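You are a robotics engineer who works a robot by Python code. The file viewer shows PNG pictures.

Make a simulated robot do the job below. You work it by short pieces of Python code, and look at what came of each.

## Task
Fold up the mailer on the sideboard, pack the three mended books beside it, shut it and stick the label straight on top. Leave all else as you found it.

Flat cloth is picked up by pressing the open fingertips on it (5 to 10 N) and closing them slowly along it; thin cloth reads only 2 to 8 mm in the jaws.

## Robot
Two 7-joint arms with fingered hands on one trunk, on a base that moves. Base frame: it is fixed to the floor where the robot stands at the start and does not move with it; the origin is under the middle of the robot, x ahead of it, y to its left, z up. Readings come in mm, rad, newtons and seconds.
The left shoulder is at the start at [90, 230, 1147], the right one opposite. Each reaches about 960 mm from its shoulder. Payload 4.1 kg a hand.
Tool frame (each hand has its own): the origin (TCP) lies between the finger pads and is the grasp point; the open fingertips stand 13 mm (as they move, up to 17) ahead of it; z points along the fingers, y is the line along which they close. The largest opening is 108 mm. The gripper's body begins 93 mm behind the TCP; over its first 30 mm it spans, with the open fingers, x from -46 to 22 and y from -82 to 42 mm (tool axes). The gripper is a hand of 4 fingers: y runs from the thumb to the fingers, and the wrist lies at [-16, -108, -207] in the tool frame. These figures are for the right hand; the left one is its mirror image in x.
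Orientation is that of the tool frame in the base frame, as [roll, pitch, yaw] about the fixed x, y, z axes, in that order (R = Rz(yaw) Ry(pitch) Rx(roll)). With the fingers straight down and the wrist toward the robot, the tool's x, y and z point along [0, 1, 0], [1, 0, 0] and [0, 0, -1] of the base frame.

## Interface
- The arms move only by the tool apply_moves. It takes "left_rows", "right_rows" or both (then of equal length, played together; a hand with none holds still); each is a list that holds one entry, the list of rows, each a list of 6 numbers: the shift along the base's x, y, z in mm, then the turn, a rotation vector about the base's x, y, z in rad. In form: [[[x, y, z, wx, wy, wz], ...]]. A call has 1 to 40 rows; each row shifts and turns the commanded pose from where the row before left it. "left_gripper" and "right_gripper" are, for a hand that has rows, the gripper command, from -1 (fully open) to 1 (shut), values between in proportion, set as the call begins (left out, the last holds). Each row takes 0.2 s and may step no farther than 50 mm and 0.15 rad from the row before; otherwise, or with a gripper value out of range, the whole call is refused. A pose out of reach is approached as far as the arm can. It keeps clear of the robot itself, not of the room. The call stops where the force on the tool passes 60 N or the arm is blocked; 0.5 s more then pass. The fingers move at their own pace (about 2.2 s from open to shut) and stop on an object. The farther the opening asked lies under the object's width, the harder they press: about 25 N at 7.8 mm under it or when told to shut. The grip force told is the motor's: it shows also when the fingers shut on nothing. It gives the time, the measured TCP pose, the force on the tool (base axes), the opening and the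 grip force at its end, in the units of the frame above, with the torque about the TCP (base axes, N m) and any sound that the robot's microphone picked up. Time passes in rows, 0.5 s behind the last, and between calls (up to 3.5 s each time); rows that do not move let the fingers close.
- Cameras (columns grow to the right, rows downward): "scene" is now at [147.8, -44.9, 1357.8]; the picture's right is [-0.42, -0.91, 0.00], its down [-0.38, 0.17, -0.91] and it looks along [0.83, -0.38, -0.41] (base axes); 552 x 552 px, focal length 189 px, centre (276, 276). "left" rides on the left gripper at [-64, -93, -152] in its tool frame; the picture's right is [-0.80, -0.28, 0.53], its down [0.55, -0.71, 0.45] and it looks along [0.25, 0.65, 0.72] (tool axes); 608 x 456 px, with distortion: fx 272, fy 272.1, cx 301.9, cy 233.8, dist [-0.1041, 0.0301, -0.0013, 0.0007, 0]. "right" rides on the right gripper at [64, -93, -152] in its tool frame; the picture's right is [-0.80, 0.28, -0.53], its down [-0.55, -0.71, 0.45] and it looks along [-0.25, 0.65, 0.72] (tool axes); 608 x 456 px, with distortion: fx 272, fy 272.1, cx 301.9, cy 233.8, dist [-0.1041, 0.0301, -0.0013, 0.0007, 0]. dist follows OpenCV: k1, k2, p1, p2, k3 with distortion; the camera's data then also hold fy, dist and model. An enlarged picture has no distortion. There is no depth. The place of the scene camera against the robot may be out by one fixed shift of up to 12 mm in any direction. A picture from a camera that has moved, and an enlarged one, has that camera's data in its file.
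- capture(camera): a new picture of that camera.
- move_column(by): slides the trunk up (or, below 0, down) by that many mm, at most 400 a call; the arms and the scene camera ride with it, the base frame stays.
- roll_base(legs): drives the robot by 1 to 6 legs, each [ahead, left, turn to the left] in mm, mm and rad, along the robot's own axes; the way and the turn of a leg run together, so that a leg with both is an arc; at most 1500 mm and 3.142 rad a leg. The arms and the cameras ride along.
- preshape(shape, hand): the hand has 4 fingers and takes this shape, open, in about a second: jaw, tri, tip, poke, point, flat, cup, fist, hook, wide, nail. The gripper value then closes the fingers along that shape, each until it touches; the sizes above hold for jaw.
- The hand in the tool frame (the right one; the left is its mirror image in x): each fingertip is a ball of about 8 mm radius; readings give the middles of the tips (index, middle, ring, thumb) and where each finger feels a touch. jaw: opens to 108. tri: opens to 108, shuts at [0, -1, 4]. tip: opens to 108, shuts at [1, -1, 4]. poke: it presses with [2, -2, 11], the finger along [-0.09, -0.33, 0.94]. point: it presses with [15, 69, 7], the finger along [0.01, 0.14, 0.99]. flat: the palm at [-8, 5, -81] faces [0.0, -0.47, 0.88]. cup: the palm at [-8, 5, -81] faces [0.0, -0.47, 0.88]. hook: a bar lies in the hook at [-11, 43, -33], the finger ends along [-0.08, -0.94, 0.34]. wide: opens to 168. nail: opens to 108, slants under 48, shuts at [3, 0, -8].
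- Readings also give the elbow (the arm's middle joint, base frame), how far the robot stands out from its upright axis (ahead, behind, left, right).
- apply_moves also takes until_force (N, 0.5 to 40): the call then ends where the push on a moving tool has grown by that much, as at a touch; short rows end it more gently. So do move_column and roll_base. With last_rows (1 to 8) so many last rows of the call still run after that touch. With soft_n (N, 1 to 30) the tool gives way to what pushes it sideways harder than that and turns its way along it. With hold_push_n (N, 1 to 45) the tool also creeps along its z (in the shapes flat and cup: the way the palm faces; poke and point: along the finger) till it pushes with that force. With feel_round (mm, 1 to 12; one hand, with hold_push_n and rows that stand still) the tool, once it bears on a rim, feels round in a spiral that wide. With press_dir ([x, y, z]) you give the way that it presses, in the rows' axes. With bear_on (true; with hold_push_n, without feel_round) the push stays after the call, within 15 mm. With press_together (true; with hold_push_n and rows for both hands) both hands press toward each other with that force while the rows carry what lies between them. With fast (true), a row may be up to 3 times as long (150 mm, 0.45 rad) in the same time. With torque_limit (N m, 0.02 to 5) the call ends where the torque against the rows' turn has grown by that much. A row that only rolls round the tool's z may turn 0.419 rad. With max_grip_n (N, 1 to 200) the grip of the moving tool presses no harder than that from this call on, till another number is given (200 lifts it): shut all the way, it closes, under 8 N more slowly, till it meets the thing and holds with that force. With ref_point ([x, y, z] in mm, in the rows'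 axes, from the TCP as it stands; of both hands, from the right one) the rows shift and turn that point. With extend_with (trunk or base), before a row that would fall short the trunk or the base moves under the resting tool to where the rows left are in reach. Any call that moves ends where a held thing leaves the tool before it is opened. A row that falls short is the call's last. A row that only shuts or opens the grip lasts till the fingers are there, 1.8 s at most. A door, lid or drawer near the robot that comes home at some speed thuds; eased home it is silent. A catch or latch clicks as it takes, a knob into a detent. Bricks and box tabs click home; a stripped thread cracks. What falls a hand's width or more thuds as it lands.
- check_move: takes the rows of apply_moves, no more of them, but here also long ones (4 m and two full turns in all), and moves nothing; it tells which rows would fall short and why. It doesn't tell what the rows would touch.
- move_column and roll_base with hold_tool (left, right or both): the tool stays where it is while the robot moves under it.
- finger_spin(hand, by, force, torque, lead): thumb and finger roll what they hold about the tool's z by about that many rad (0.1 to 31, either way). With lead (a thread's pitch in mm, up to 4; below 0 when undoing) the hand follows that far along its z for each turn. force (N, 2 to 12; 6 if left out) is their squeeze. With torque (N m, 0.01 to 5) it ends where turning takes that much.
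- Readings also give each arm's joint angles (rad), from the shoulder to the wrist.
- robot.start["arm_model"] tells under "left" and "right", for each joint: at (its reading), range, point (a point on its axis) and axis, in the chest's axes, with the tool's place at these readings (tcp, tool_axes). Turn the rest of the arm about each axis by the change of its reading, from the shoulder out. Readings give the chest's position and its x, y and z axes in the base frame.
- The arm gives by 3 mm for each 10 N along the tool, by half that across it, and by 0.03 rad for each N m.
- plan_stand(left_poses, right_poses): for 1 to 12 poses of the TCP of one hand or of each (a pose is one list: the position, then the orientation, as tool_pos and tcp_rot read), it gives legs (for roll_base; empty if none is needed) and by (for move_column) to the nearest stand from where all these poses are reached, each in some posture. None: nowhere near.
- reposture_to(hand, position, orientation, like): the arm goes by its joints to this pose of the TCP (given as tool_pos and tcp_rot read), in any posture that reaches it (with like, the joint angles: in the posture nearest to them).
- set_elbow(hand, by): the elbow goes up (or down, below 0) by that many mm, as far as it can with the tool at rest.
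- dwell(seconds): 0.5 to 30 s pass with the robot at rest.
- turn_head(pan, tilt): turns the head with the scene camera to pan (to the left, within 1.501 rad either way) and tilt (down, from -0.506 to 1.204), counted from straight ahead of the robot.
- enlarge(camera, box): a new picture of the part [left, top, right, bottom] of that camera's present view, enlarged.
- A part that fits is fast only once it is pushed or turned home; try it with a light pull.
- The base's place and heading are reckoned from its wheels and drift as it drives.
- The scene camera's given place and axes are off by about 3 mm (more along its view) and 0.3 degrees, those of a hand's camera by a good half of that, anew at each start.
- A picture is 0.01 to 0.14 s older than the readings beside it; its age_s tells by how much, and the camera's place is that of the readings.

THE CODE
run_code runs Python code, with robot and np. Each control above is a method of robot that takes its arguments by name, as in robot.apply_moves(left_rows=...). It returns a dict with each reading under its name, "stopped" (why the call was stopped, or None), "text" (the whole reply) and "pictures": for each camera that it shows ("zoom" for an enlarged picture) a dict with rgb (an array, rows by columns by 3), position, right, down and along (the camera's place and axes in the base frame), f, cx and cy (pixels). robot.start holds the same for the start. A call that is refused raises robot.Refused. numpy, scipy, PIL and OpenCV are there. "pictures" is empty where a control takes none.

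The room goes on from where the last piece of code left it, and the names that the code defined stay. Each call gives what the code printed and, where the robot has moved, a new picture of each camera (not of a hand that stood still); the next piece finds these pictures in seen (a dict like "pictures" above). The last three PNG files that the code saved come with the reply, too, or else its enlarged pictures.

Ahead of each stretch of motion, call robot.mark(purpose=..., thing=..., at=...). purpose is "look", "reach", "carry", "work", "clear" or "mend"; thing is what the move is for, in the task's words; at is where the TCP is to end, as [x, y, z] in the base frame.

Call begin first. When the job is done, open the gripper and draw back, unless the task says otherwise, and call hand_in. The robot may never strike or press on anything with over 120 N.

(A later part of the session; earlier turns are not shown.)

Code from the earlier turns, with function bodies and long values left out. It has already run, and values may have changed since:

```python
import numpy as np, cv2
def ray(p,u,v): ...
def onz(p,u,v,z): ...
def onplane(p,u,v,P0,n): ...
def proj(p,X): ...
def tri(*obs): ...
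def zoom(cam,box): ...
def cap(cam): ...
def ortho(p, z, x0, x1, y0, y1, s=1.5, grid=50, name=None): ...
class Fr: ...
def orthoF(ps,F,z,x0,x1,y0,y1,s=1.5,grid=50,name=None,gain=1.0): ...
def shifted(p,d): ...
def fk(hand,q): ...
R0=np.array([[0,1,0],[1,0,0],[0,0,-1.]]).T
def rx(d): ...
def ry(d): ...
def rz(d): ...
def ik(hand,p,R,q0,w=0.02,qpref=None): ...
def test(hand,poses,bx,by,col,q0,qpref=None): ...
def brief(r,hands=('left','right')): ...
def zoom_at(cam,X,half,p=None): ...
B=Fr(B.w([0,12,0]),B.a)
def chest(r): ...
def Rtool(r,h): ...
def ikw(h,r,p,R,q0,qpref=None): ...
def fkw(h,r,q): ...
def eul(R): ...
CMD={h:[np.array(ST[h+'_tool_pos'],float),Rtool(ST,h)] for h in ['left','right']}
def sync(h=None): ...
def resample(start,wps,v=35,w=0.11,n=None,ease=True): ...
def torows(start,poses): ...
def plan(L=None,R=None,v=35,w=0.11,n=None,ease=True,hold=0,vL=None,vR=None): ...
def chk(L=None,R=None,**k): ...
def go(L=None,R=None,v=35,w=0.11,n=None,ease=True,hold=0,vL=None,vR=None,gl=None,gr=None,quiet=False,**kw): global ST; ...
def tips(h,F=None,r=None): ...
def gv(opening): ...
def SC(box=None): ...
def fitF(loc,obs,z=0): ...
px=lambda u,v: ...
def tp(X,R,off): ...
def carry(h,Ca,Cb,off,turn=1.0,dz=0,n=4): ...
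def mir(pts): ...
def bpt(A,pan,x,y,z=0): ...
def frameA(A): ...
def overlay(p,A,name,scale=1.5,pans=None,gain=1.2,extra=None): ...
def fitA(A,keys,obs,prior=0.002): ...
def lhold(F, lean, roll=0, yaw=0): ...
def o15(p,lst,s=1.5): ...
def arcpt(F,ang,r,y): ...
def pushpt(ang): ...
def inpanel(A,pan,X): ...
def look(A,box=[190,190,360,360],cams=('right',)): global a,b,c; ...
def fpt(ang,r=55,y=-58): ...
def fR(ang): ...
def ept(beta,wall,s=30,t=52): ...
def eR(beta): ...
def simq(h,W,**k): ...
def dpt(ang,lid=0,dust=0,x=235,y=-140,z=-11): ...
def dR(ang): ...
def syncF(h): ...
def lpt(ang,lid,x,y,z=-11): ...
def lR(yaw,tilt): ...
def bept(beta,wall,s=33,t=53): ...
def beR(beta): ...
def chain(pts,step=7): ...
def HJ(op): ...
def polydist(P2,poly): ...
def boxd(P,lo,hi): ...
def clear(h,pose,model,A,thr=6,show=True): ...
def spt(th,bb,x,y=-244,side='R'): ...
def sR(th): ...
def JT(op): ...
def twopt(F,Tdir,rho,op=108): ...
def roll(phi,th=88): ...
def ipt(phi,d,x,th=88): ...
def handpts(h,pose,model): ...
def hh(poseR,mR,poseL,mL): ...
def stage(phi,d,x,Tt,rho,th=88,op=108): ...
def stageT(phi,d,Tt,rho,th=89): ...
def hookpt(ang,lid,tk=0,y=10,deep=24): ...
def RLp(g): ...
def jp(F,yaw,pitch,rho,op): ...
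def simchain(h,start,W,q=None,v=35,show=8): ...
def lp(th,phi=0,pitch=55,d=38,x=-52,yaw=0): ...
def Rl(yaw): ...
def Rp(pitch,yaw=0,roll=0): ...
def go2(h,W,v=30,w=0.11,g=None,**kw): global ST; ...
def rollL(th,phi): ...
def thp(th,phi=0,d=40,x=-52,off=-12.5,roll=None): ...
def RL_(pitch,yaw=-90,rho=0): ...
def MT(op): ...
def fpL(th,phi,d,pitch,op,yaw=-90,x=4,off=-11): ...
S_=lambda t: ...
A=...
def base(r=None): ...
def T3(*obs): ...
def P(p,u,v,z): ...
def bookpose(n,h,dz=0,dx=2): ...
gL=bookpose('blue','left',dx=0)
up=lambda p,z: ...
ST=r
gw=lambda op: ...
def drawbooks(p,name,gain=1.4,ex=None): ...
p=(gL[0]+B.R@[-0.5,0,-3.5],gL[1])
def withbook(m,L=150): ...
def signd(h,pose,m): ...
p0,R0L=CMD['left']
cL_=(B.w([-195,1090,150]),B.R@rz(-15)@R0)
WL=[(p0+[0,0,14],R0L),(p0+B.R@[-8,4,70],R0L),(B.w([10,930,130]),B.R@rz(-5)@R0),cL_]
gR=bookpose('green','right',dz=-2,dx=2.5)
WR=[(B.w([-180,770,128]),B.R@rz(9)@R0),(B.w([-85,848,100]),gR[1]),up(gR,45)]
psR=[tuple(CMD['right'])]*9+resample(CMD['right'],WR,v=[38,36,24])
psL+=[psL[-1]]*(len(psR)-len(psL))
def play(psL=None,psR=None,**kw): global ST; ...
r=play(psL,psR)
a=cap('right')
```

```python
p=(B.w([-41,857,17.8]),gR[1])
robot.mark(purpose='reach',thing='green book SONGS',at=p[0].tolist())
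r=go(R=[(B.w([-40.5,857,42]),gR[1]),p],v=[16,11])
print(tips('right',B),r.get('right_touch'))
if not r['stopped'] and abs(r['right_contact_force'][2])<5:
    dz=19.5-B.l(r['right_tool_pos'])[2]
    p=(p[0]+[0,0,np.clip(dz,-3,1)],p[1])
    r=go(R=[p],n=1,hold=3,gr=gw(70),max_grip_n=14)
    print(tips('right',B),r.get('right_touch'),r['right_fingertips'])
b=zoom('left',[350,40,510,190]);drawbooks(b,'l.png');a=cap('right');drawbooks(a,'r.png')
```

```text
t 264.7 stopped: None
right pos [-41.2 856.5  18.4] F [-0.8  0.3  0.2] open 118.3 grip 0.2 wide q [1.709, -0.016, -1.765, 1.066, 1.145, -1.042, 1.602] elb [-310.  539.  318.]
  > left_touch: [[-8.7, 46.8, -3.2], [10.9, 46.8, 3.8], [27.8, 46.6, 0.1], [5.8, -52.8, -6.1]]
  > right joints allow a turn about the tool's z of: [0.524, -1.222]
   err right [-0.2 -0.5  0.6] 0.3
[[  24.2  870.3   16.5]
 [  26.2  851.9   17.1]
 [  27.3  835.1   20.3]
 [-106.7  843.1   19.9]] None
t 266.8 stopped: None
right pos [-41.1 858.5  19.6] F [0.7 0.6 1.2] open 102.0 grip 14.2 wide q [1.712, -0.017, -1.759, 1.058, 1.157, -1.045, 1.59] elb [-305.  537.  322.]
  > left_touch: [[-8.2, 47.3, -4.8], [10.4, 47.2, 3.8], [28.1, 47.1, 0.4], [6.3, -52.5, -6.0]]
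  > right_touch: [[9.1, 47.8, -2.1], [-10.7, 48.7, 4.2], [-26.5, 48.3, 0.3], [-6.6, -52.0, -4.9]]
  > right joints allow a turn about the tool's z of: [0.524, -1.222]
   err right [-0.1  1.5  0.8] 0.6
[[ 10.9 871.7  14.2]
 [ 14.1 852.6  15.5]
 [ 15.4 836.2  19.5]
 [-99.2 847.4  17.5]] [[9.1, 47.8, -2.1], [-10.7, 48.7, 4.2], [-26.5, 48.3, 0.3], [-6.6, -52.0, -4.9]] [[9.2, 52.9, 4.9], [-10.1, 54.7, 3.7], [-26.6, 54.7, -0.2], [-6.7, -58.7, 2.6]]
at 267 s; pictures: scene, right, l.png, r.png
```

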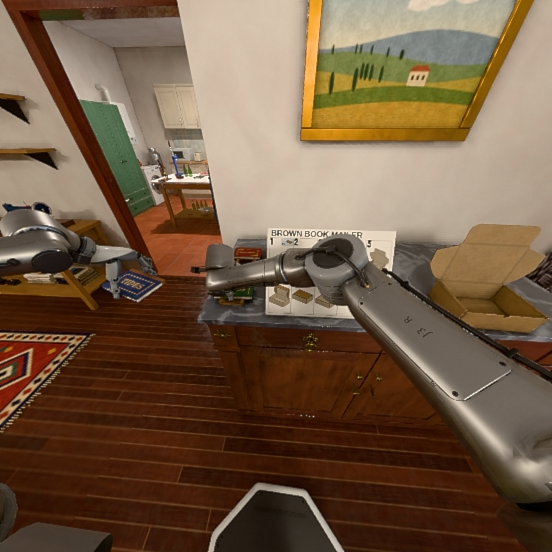

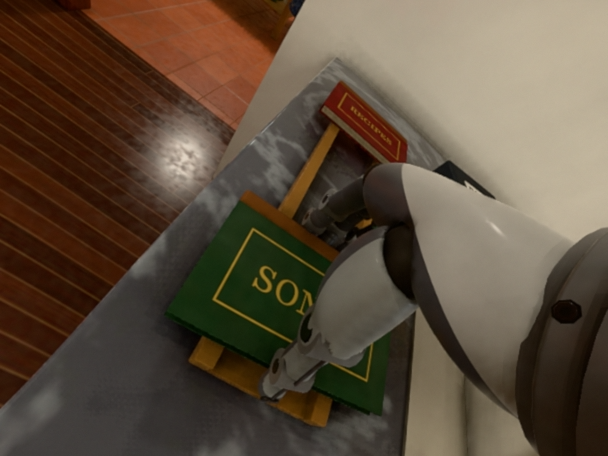

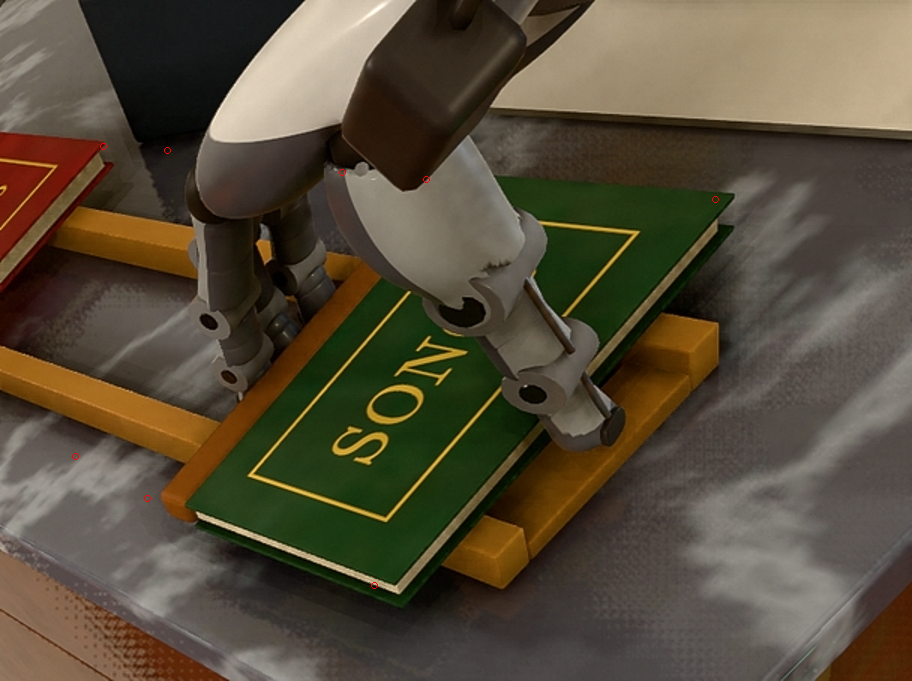

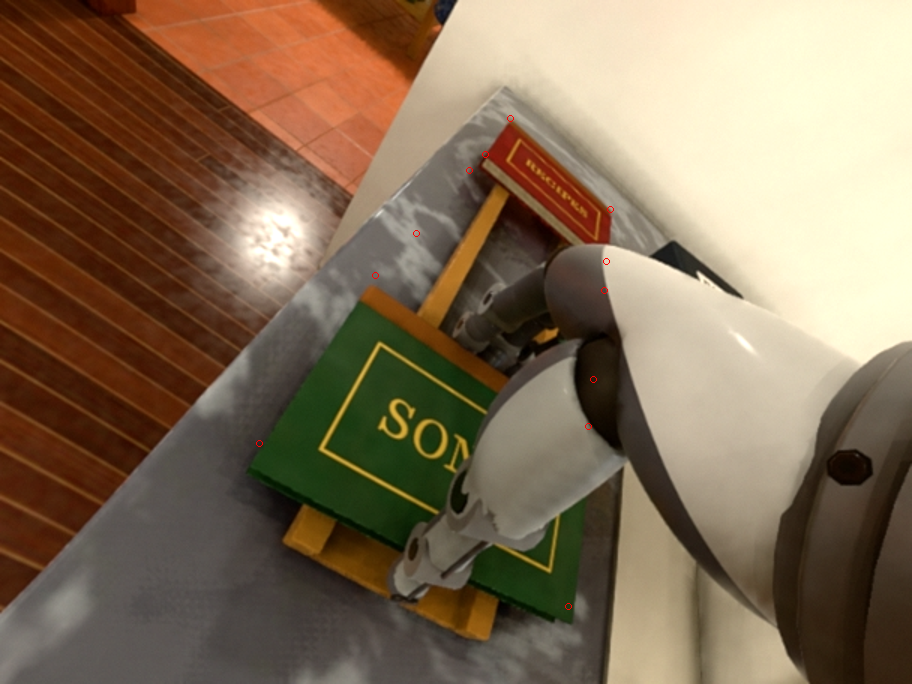

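```python
syncF('right');p0,R0R=CMD['right']
cR_=(B.w([-200,790,140]),B.R@rz(6)@R0)
WR=[(p0+[0,0,14],R0R),(p0+B.R@[-15,0,70],R0R),(B.w([-130,845,125]),B.R@rz(5)@R0),cR_]
psR=resample(CMD['right'],WR,v=[9,25,36,36])
print([(hh(a_,withbook(HJ(104)),tuple(CMD['left']),withbook(HJ(104))),signd('right',a_,withbook(HJ(104)))) for a_ in psR])
print([signd('right',(cR_[0]+B.R@[0,-d,0],cR_[1]),withbook(HJ(104))) for d in range(0,600,100)],[signd('left',(CMD['left'][0]+B.R@[0,-d,0],CMD['left'][1]),withbook(HJ(104))) for d in range(200,700,100)])
robot.mark(purpose='carry',thing='green book SONGS and blue book TIDES',at=(cR_[0]+B.R@[0,-560,0]).tolist())
r=play(None,psR)
print(r['right_touch'])
if not r['stopped'] and r['right_opening']>90:
    r=robot.roll_base(legs=[[8,-570,0]]);ST=r;sync();brief(r);print(base())
    r=robot.turn_head(pan=0.0,tilt=0.7);ST=r;sync()
    look(A,box=[230,190,370,330],cams=('right','left'))
```

```text
[(np.float64(84.0), 74), (np.float64(87.0), 71), (np.float64(95.0), 65), (np.float64(107.0), 61), (np.float64(118.0), 60), (np.float64(109.0), 57), (np.float64(110.0), 53), (np.float64(127.0), 46), (np.float64(145.0), 59), (np.float64(154.0), 70)]
[70, 57, 60, 63, 66, 69] [140, 79, 55, 58, 61]
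t 269.3 stopped: None
right pos [-201.7  789.8  142.9] F [-0.6  0.4 -0.8] open 97.1 grip 13.4 wide q [1.918, 0.361, -1.625, 1.948, 1.129, -1.339, 2.011] elb [-298.  430.  451.]
  > left_touch: [[-9.3, 46.1, -3.9], [10.8, 47.0, 4.7], [27.6, 47.2, -0.3], [6.0, -52.7, -4.6]]
  > right_touch: [[8.7, 49.2, 5.3], [-9.7, 48.9, 3.6], [-26.6, 49.3, 0.0], [-6.3, -51.5, -3.8]]
  > right joints allow a turn about the tool's z of: [1.571, -3.491]
[[8.7, 49.2, 5.3], [-9.7, 48.9, 3.6], [-26.6, 49.3, 0.0], [-6.3, -51.5, -3.8]]
t 273.1 stopped: None
left pos [-181.1  524.5  150.5] F [ 1.6  0.3 -1.6] open 105.5 grip 14.0 wide q [0.808, 1.854, -0.897, 2.135, 1.508, -0.728, 0.422] elb [-613.  658.  414.]
right pos [-195.6  224.2  140.9] F [-0.2  0.3 -1. ] open 101.2 grip 14.0 wide q [1.916, 0.363, -1.625, 1.946, 1.129, -1.335, 2.0] elb [-294. -133.  450.]
  > left_touch: [[-8.7, 45.9, -4.0], [9.3, 47.4, 5.1], [28.3, 47.6, 0.9], [6.0, -51.4, -4.9]]
  > right_touch: [[7.8, 47.5, 5.2], [-9.4, 47.8, 5.4], [-27.4, 47.7, 0.2], [-5.4, -51.5, -4.7]]
(array([-744.8,   55.9]), np.float64(-0.65))
at 274 s; pictures: scene, right, left, s.png, r.png, l.png
```

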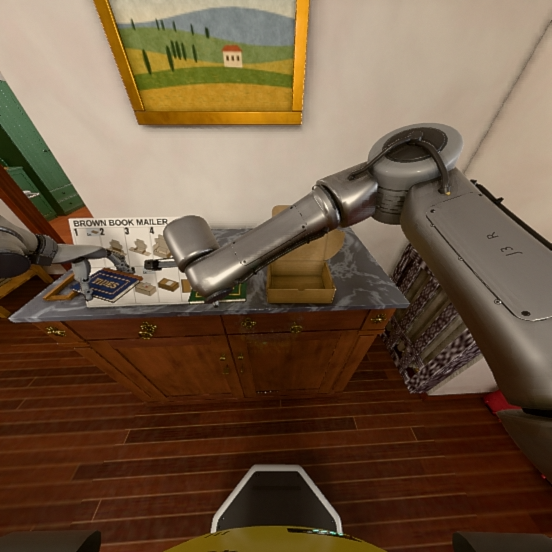

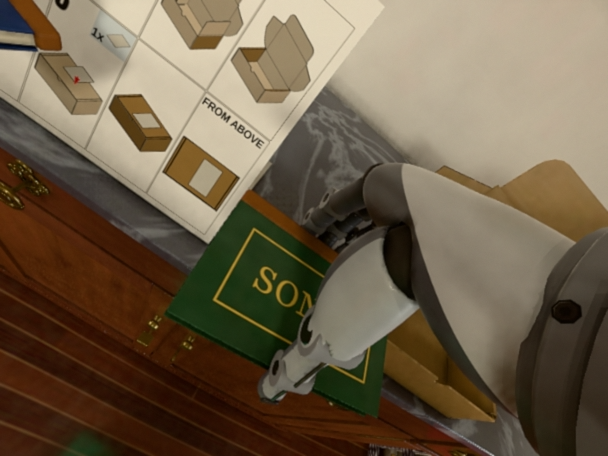

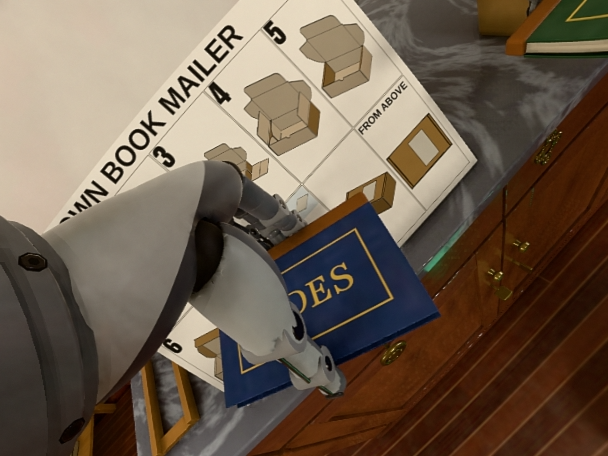

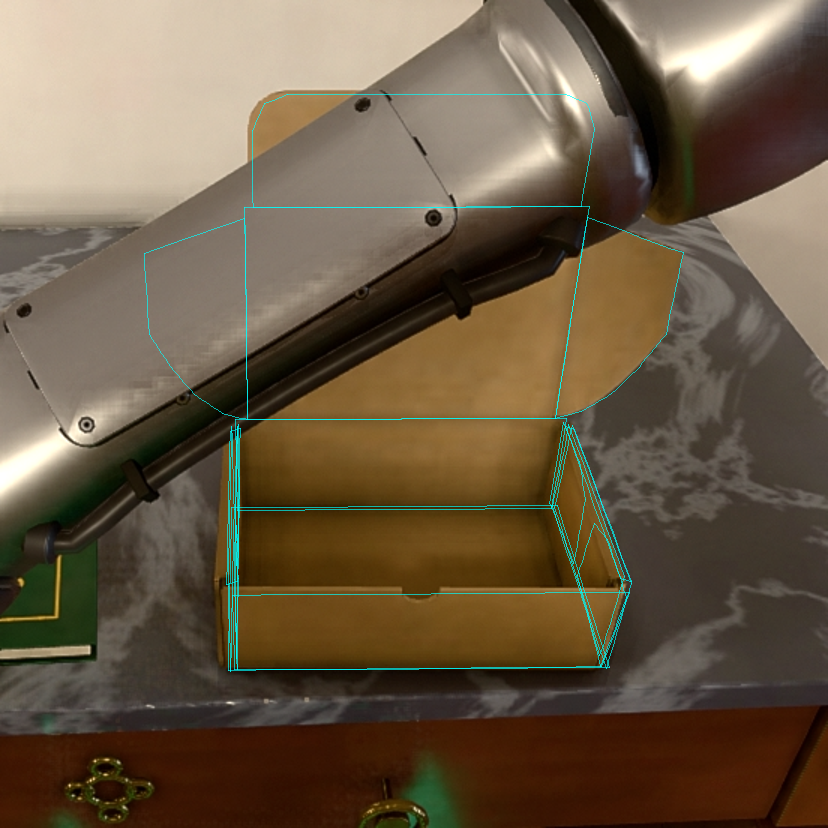

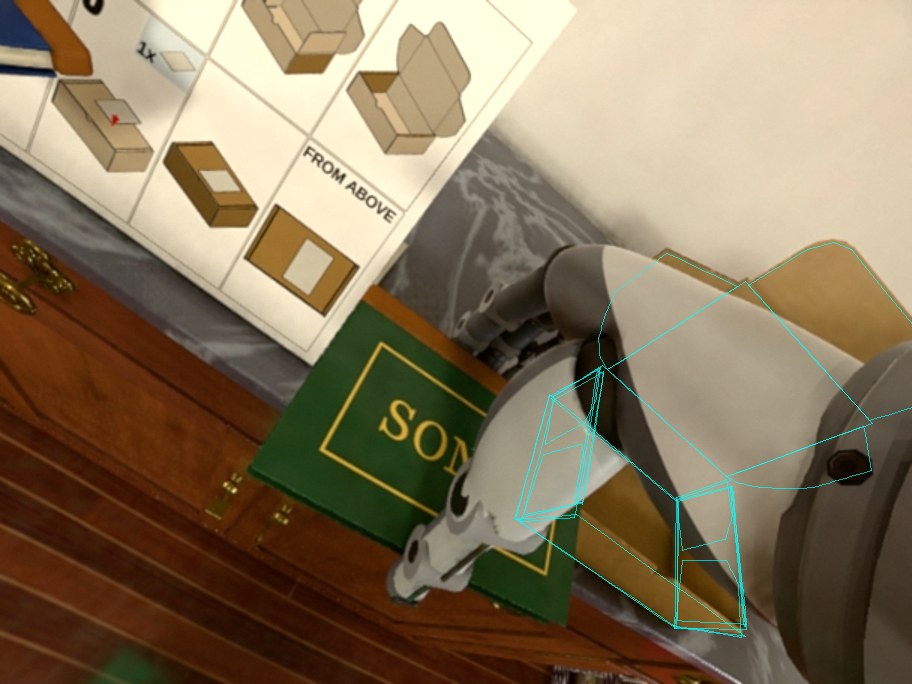

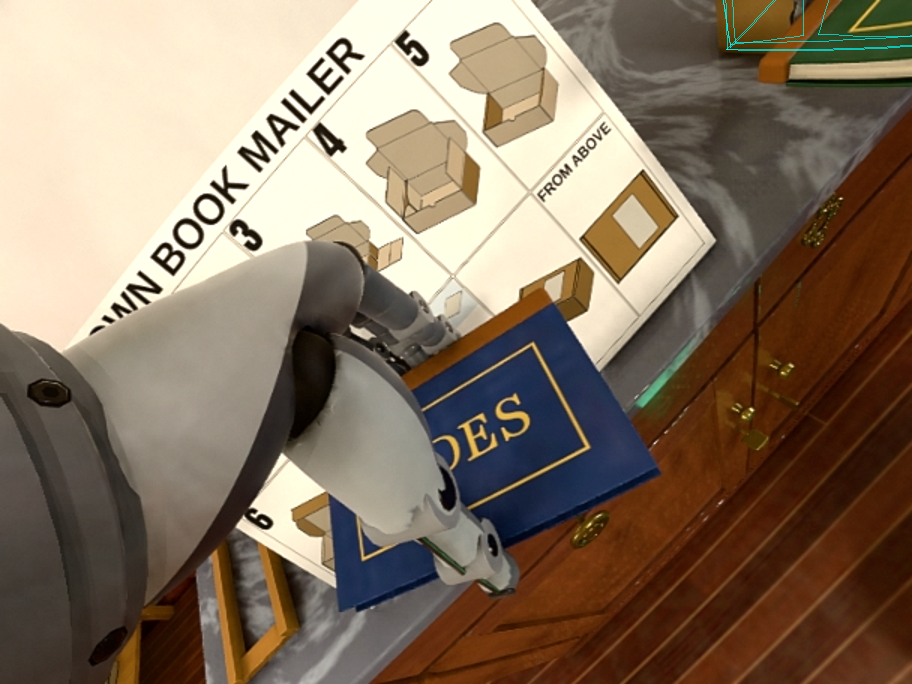

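```python
fa=zoom('right',[150,90,270,220]);overlay(fa,A,'l.png',pans=[],gain=1.0)
c=SC([258,248,342,312]);overlay(c,A,'s.png',pans=[],gain=1.5)
def inhand(h,pic,pts,zt):
    R=Rtool(ST,h);p=np.array(ST[h+'_tool_pos']);out=[]
    for u,v in pts:
        o,d=ray(pic,u/1.5,v/1.5);o=R.T@(o-p);d=R.T@d;out.append(o+d*(zt-o[2])/d[2])
    return np.array(out)
print(inhand('right',a,[(247,469),(568,625),(370,286)],-4.5).round(1))
print(inhand('left',b,[(338,612),(660,472),(544,289)],-5).round(1))
```

```text
[[ 63.2 -55.3  -4.5]
 [-85.3 -53.8  -4.5]
 [ 63.2  45.1  -4.5]]
[[ 82.9 -47.9  -5. ]
 [-63.4 -55.6  -5. ]
 [-66.3  40.2  -5. ]]
at 274 s; pictures: l.png, s.png
```

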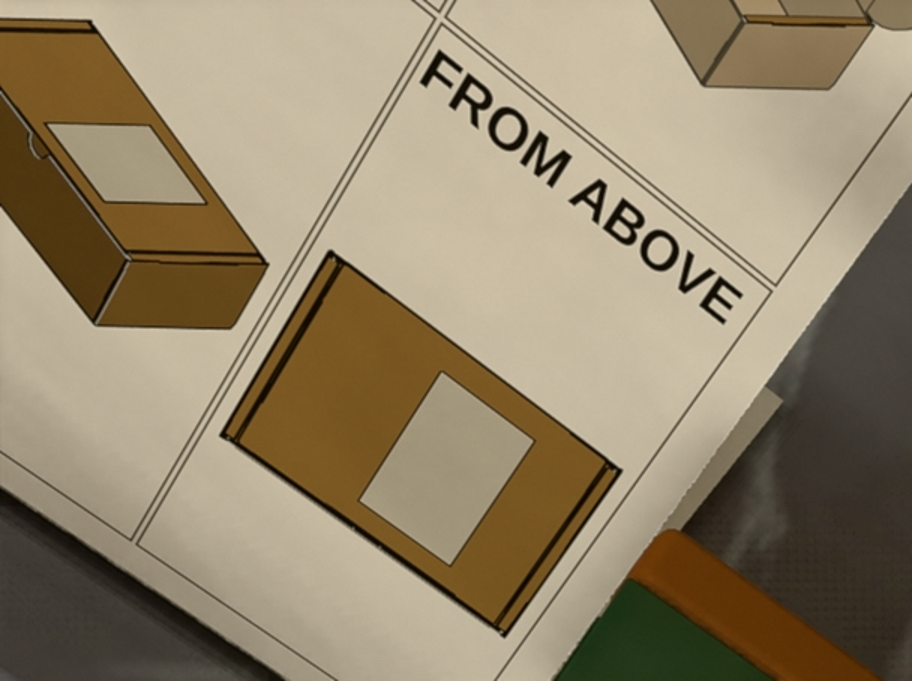

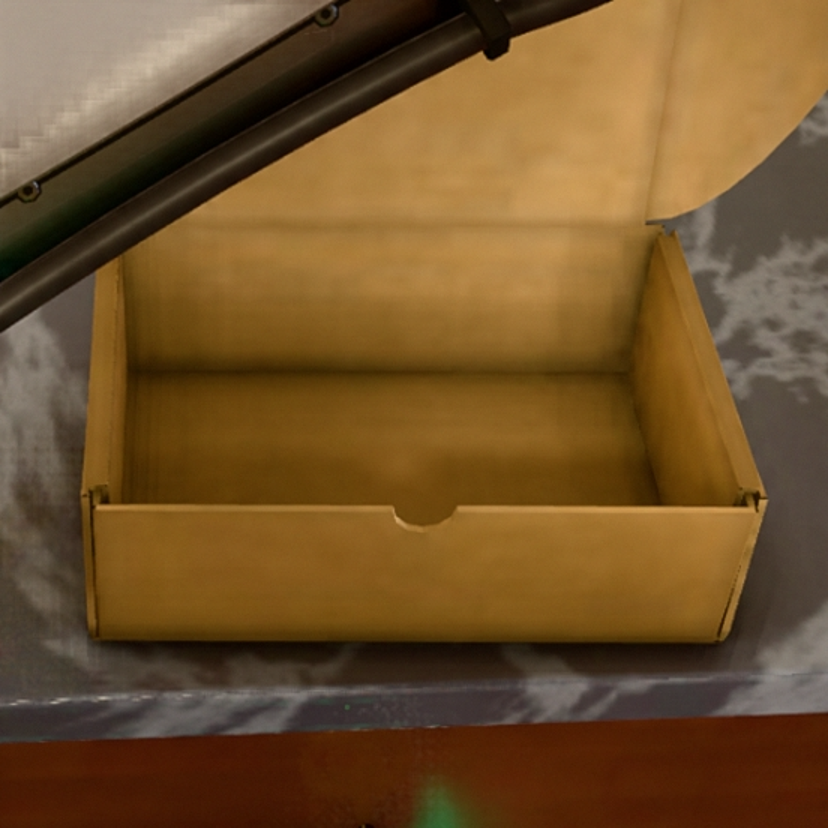

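```python
import cv2
H=cv2.getPerspectiveTransform(np.float32([(331,250),(623,470),(505,637),(219,434)]),np.float32([(78.5,118.5),(78.5,-118.5),(-78.5,-118.5),(-78.5,118.5)]))
Lc=cv2.perspectiveTransform(np.float32([[(442,371),(535,439),(452,566),(358,500)]]),H)[0];print(Lc.round(1),Lc.mean(0))
oS=o15(c,[(95,506,'front',(-150,113)),(756,508,'front',(-150,-113)),(97,640,'base',(-78,116,-3)),(724,642,'base',(-78,-116,-3)),(82,494,'outL',(-77,191,-3)),(767,498,'outR',(-77,-191,-3)),(677,231,'outR',(77,-191,-3)),(661,227,'back',(151,-113))])
A=fitA(A,['x','y','yaw','front','back'],oS);C=frameA(A)
overlay(c,A,'s.png',gain=1.5);overlay(a,A,'r.png',gain=1.5)
```

```text
[[ 56.9  18. ]
 [ 57.8 -57.8]
 [-57.1 -59.8]
 [-57.9  18.1]] [ -0.1 -20.3]
{'x': -51.9, 'y': -34.7, 'yaw': -0.7, 'front': 84.7, 'back': 86.3} res [0.5 0.3 1.4 1.1 0.5 1.6 0.3 0.7]
at 274 s; pictures: s.png, r.png
```

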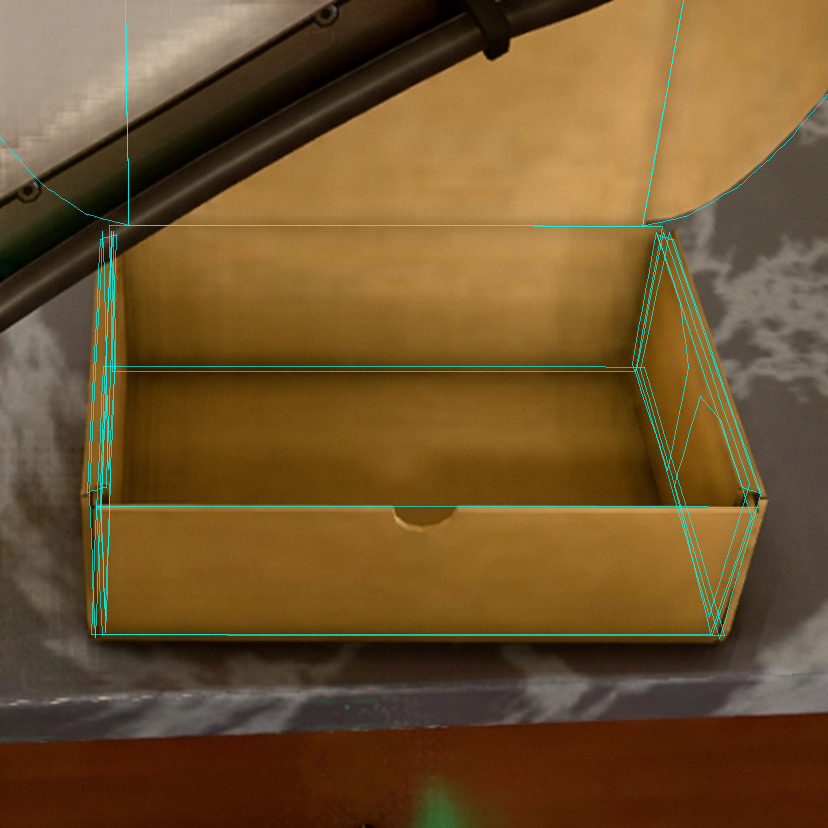

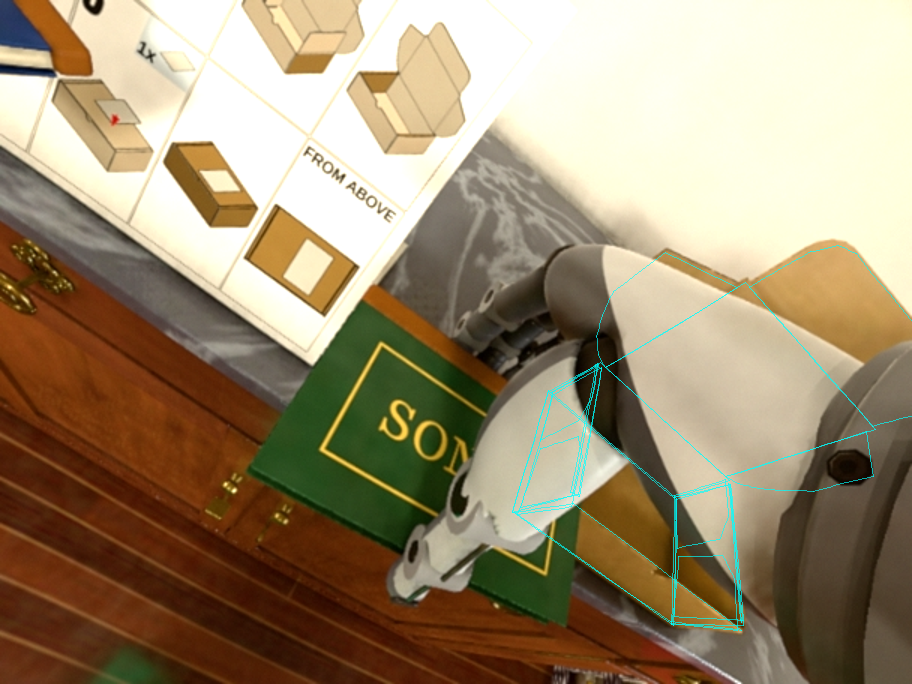

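```python
Rn=C.R@R0
W=[(C.w([-70,130,142]),Rn),(C.w([-12,30,128]),Rn),(C.w([-2,11,100]),Rn)]
for p in resample(CMD['right'],W,30): clear('right',p,withbook(HJ(100)),A,thr=8)
robot.mark(purpose='carry',thing='green book SONGS',at=C.w([-2,11,13]).tolist())
r=go(R=W,v=[38,32,18])
print(tips('right',C))
look(A,box=[240,210,360,330],cams=('right','left'))
```

```text
[-140.  246.  141.] []
[-126.  222.  141.] []
[-112.  199.  141.] []
[-98. 176. 142.] []
[-83. 152. 142.] []
[-69. 129. 142.] []
[-56. 105. 139.] []
[-42.  82. 135.] []
[-28.  58. 132.] []
[-15.  35. 129.] []
[ -6.  18. 111.] []
[ -2.  11. 100.] []
t 276.9 stopped: None
right pos [-52.7 -24.8 100.5] F [-0.2  0.3 -1.9] open 101.2 grip 14.2 wide q [1.705, 0.841, -1.766, 1.934, 0.967, -1.089, 1.696] elb [-317. -333.  413.]
  > left_touch: [[-9.0, 47.6, -3.2], [10.2, 46.8, 4.7], [28.5, 48.0, -0.3], [6.1, -52.4, -5.0]]
  > right_touch: [[9.5, 48.4, 4.7], [-9.8, 48.5, 4.7], [-27.2, 48.4, 1.7], [-5.6, -52.2, -4.4]]
  > right joints allow a turn about the tool's z of: [2.443, -0.873]
   err right [ 1.1 -1.1  0.5] 0.1
[[ 50.4  18.6  95.3]
 [ 52.4   0.   96.1]
 [ 53.4 -17.8  99.8]
 [-60.9   3.1  99.1]]
at 277 s; pictures: scene, right, s.png, r.png, l.png
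```

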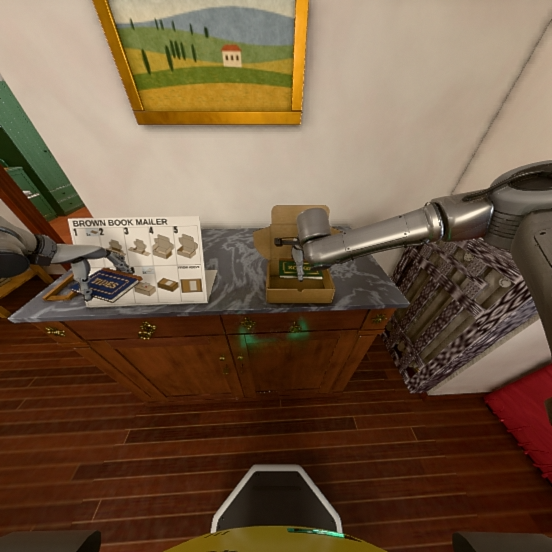

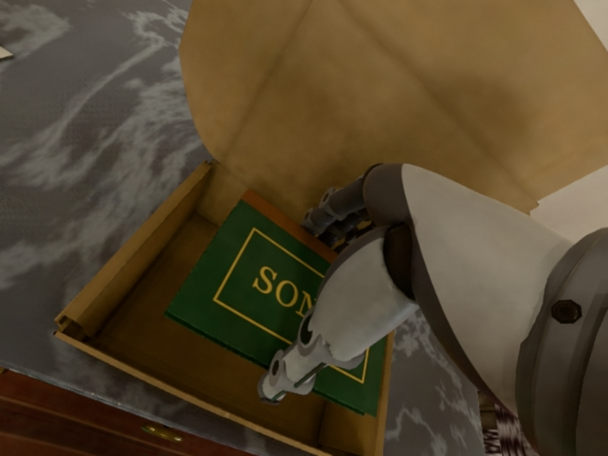

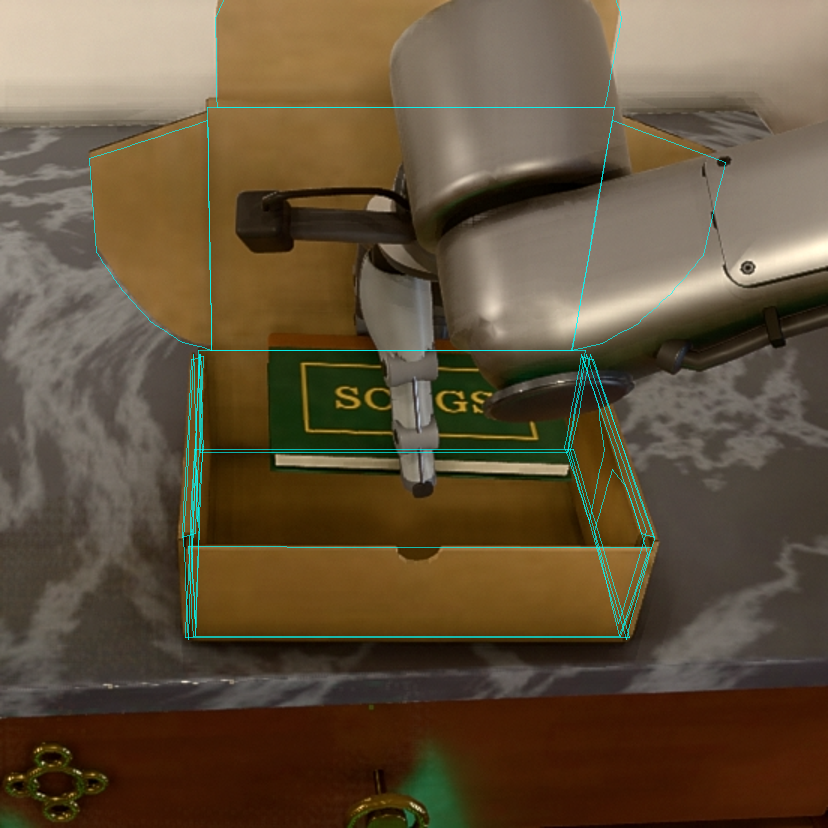

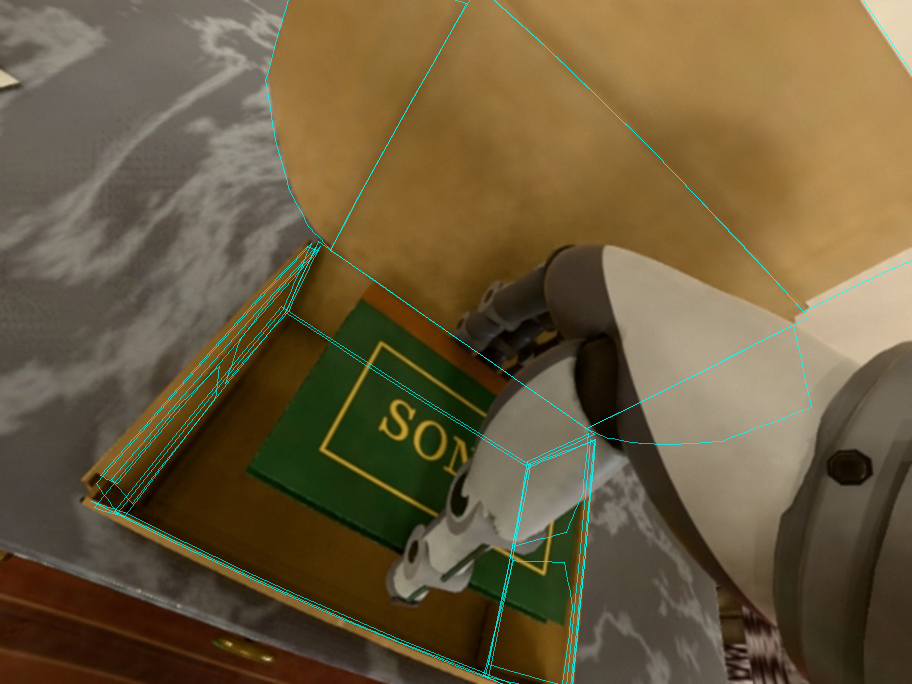

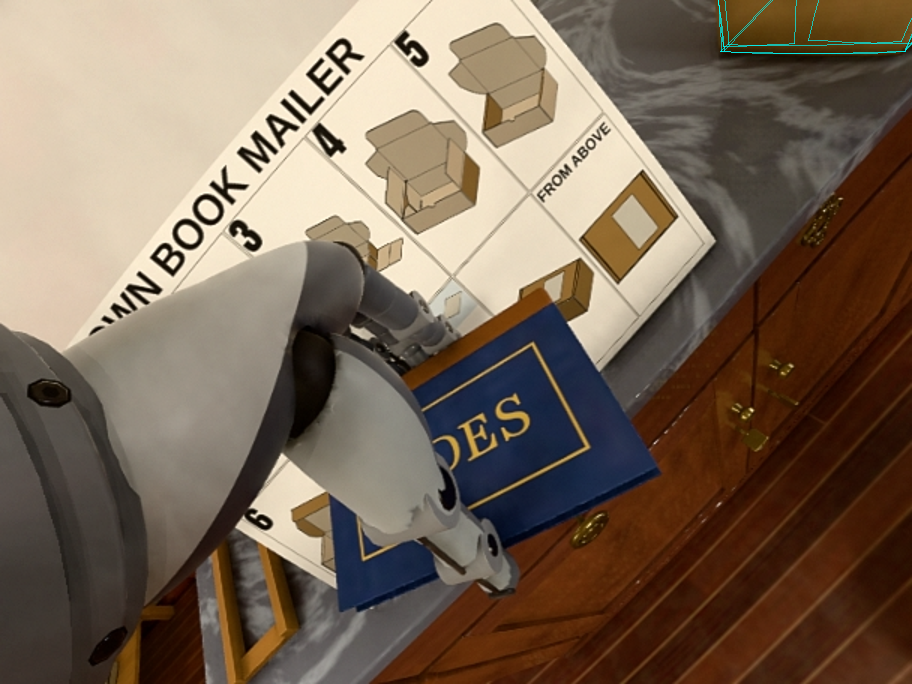

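```python
r=go(R=[(C.w([-3.5,12,25]),Rn)],v=22)
if not r['stopped'] and abs(r['right_contact_force'][2])<4:
    r=go(R=[(C.w([-3.5,12,4]),Rn)],n=6,ease=False,until_force=4)
    print(tips('right',C),r['right_touch'])
a=cap('right');overlay(a,A,'r.png',gain=1.7)
```

```text
t 278.4 stopped: None
right pos [-56.1 -24.5  25.1] F [-0.2 -0.8 -1.1] open 101.2 grip 14.2 wide q [1.585, 0.784, -1.817, 1.895, 0.803, -1.058, 1.785] elb [-307. -328.  363.]
  > left_touch: [[-8.3, 46.5, -3.8], [8.7, 47.2, 5.5], [27.6, 48.0, -0.1], [5.6, -52.7, -4.6]]
  > right_touch: [[9.7, 48.4, 5.5], [-10.1, 48.1, 5.3], [-27.2, 47.7, 0.6], [-6.0, -52.0, -4.2]]
  > right joints allow a turn about the tool's z of: [1.92, -0.873]
   err right [-0.8 -1.9  0.1] 0.1
t 280.0 stopped: stopped in row 6 (right hand): the force on the tool changed by as much as was asked; the commanded pose now lies on the row's line, as far along as the tool got
right pos [-55.1 -23.7  12.2] F [0.2 0.3 0.6] open 100.3 grip 14.3 wide q [1.559, 0.771, -1.817, 1.876, 0.775, -1.056, 1.792] elb [-302. -327.  351.]
  > left_touch: [[-9.2, 46.9, -4.3], [8.9, 48.2, 5.4], [27.9, 48.4, 0.1], [5.8, -52.3, -4.4]]
  > right_touch: [[9.2, 47.7, 5.4], [-10.1, 50.2, 7.4], [-26.9, 47.6, -0.6], [-5.9, -53.0, -4.1]]
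  > right joints allow a turn about the tool's z of: [1.92, -0.873]
  > stopped in row 6 (right hand): the force on the tool changed by as much as was asked; the commanded pose now lies on the row's line, as far along as the tool got
   err right [ 0.2 -1.   8.2] 0.3
[[ 48.1  19.7   7.5]
 [ 49.6   0.5   8.4]
 [ 49.6 -16.3  12.2]
 [-63.3   4.3  10.5]] [[9.2, 47.7, 5.4], [-10.1, 50.2, 7.4], [-26.9, 47.6, -0.6], [-5.9, -53.0, -4.1]]
at 280 s; pictures: scene, right, r.png
```

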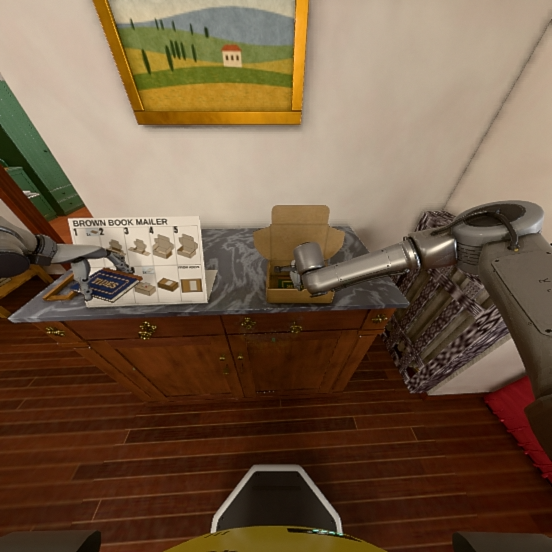

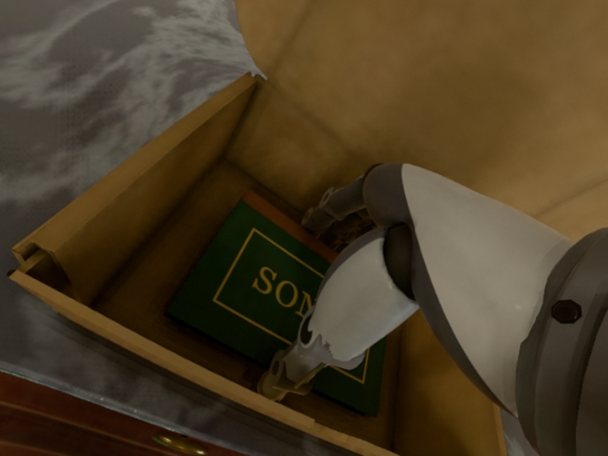

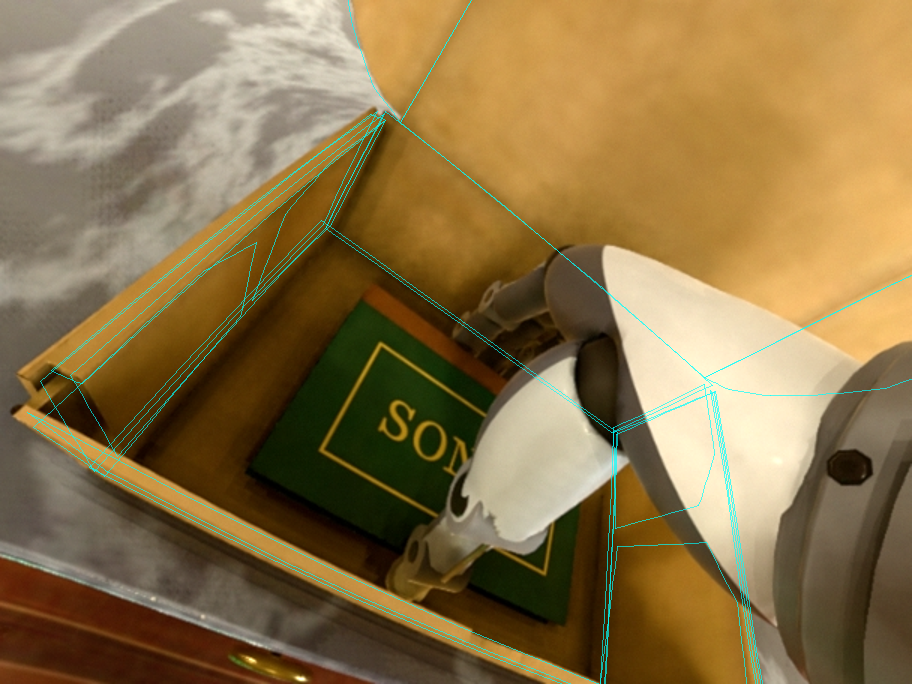

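```python
syncF('right');p0,Rr_=CMD['right']
robot.mark(purpose='clear',thing='green book SONGS',at=B.w([-200,-300,150]).tolist())
r=go(R=[(p0+C.R@[2,0,0.5],Rr_)],n=2,gr=gw(111))
print(tips('right',C),r.get('right_touch'))
a=cap('right');overlay(a,A,'r.png',pans=[],gain=1.9)
p0=CMD['right'][0]
WR=[(p0+[0,0,15],Rr_),(p0+C.R@[-1,0,92],Rr_),(C.w([-60,-110,140]),C.R@rz(12)@R0),(B.w([-190,-330,150]),B.R@rz(25)@R0)]
RnL=C.R@rz(3)@R0
WL=[(B.w([-175,300,150]),B.R@rz(-8)@R0),(C.w([-70,130,145]),C.R@rz(0)@R0),(C.w([-12,10,130]),RnL),(C.w([-3,-9,102]),RnL)]
psR=resample(CMD['right'],WR,v=[10,28,38,40]);psL=[tuple(CMD['left'])]*1+resample(CMD['left'],WL,v=[40,40,32,18])
psR+=[psR[-1]]*(len(psL)-len(psR))
print([(int(hh(a_,HJ(111),b_,withbook(HJ(104)))),signd('left',b_,withbook(HJ(104))),clear('left',b_,withbook(HJ(100)),A,thr=8,show=False)) for a_,b_ in zip(psR,psL)])
q=simchain('left',CMD['left'],WL,show=5);q=simchain('right',CMD['right'],WR,show=4)
```

```text
t 280.9 stopped: None
right pos [-54.  -23.3  12.3] F [-0.9  0.3  0.7] open 106.4 grip 0.0 wide q [1.559, 0.77, -1.817, 1.871, 0.78, -1.052, 1.785] elb [-304. -325.  352.]
  > left_touch: [[-8.8, 46.4, -4.4], [8.9, 47.8, 4.8], [27.6, 48.3, 0.1], [6.2, -51.9, -4.6]]
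  > right joints allow a turn about the tool's z of: [1.92, -0.873]
   err right [-0.9  0.4 -0.2] 0.1
[[ 52.7  20.2   7.1]
 [ 54.7   0.7   7.8]
 [ 55.3 -15.4  12.7]
 [-65.9   3.5  12.3]] None
[(384, 48, []), (366, 48, []), (333, 48, []), (303, 49, []), (284, 49, []), (285, 50, []), (276, 50, []), (269, 46, []), (266, 44, []), (268, 45, []), (272, 56, []), (278, 82, []), (287, 114, []), (285, 138, []), (256, 164, []), (226, 191, []), (198, 218, []), (179, 236, []), (167, 245, []), (161, 250, [])]
[0.82, 1.82, -0.89, 2.17, 1.44, -0.76, 0.51] 0.0 elb [-560.  692.  403.] wr [-237.  583.  357.]
[0.89, 1.64, -0.88, 2.33, 1.16, -1.0, 0.92] 0.0 elb [-504.  690.  362.] wr [-235.  477.  357.]
[1.03, 1.37, -0.93, 2.4, 1.01, -1.31, 1.21] 0.0 elb [-415.  658.  318.] wr [-233.  370.  357.]
[1.18, 1.06, -1.04, 2.32, 0.93, -1.54, 1.4] 0.0 elb [-321.  583.  290.] wr [-208.  266.  355.]
[1.3, 0.78, -1.12, 2.14, 0.88, -1.66, 1.53] 0.0 elb [-256.  489.  282.] wr [-182.  162.  352.]
[1.4, 0.53, -1.19, 1.85, 0.84, -1.65, 1.55] 0.0 elb [-224.  393.  281.] wr [-142.   66.  342.]
[1.42, 0.35, -1.25, 1.6, 0.8, -1.57, 1.55] 0.0 elb [-218.  324.  269.] wr [-112.    1.  309.]
[1.42, 0.35, -1.25, 1.6, 0.8, -1.57, 1.55] 0.0 elb [-218.  324.  269.] wr [-112.    1.  309.]
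[1.58, 0.78, -1.81, 1.88, 0.81, -1.05, 1.77] 0.0 elb [-247. -292.  362.] wr [-110.   -5.  236.]
[1.7, 0.91, -1.77, 1.99, 0.96, -1.06, 1.65] 0.0 elb [-271. -321.  417.] wr [-121.  -30.  317.]
[1.71, 1.21, -1.79, 2.17, 0.97, -0.92, 1.42] 0.0 elb [-342. -407.  437.] wr [-157. -133.  343.]
[1.72, 1.48, -1.84, 2.25, 1.07, -0.75, 1.09] 0.0 elb [-427. -468.  442.] wr [-189. -237.  351.]
[1.74, 1.72, -1.88, 2.25, 1.37, -0.64, 0.57] 0.0 elb [-512. -501.  441.] wr [-220. -341.  356.]
[1.75, 1.75, -1.88, 2.24, 1.44, -0.64, 0.47] 0.0 elb [-525. -504.  440.] wr [-225. -358.  357.]
at 281 s; pictures: scene, right, r.png
```

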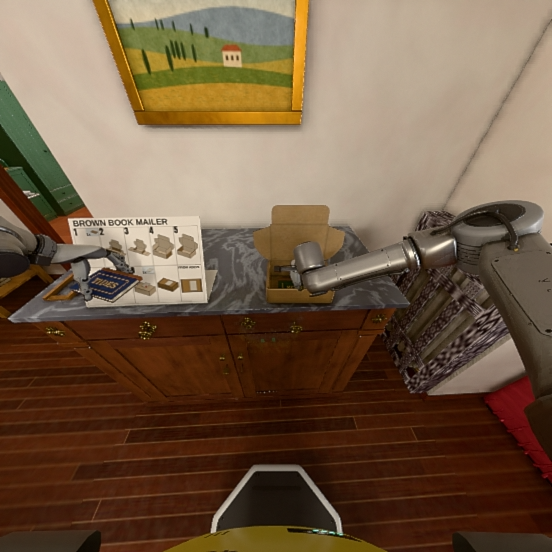

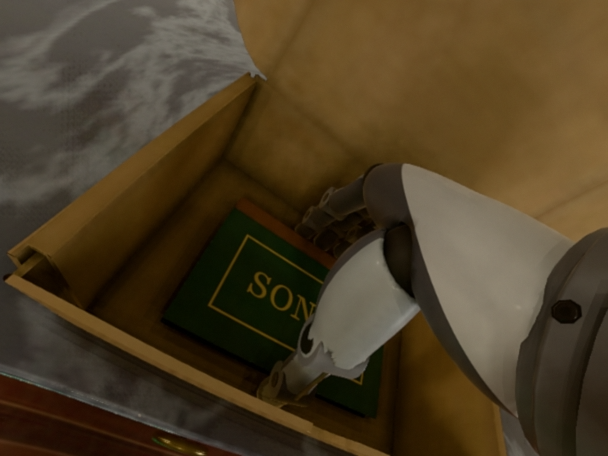

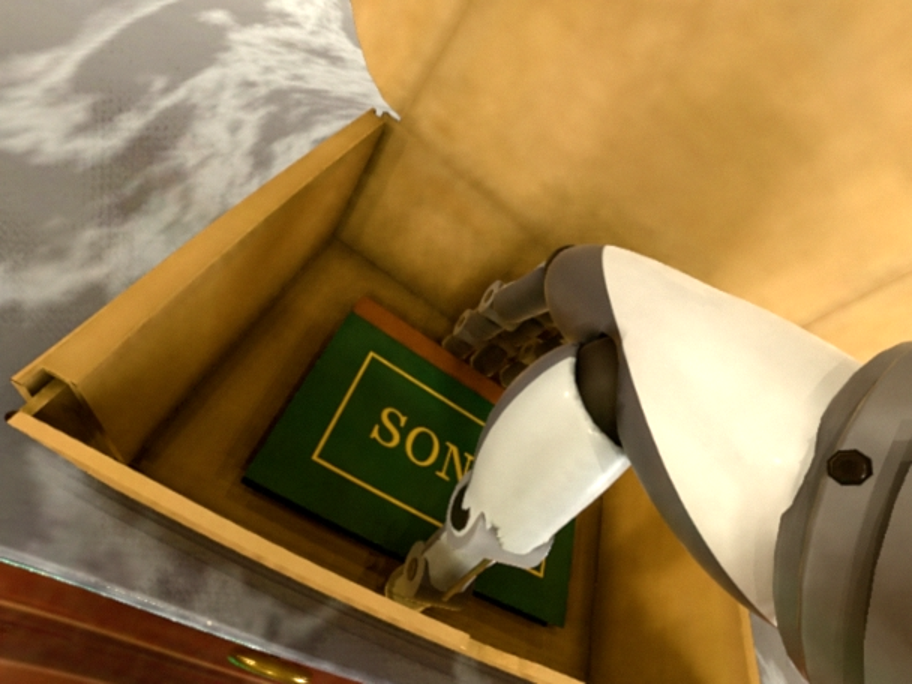

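```python
WR=[(p0+[0,0,15],Rr_),(p0+C.R@[-1,0,92],Rr_),(C.w([-60,-110,140]),C.R@rz(12)@R0),(B.w([-225,-390,150]),B.R@rz(20)@R0)]
psR=resample(CMD['right'],WR,v=[10,28,38,40]);psR+=[psR[-1]]*(len(psL)-len(psR))
robot.mark(purpose='carry',thing='blue book TIDES',at=C.w([-3,-9,22]).tolist())
r=play(psL,psR)
print(tips('left',C),(np.array(r['left_tool_pos'])-psL[-1][0])@B.R)
look(A,box=[240,210,360,330],cams=('left',))
```

```text
t 286.3 stopped: None
left pos [-54.7 -42.4 100.1] F [ 0.5 -0.6 -1.2] open 105.4 grip 14.0 wide q [1.405, 0.37, -1.237, 1.625, 0.782, -1.585, 1.546] elb [-270.  296.  267.]
right pos [-223.7 -388.6  149.6] F [ 0.  -0.6  0.1] open 109.7 grip 0.2 wide q [1.696, 1.904, -1.831, 2.269, 1.477, -0.675, 0.403] elb [-642. -545.  432.]
  > left_touch: [[-9.0, 47.1, -3.0], [9.2, 46.8, 4.6], [27.6, 48.2, 0.9], [6.8, -52.2, -4.5]]
  > left joints allow a turn about the tool's z of: [2.269, -1.571]
  > right joints allow a turn about the tool's z of: [2.443, -3.491]
[[ 53.5 -13.3  94.3]
 [ 49.8   4.2  95.8]
 [ 49.3  22.9  99.5]
 [-63.1  -4.3  98.1]] [ 0.3  1.3 -1.9]
at 286 s; pictures: scene, right, left, s.png, l.png
```

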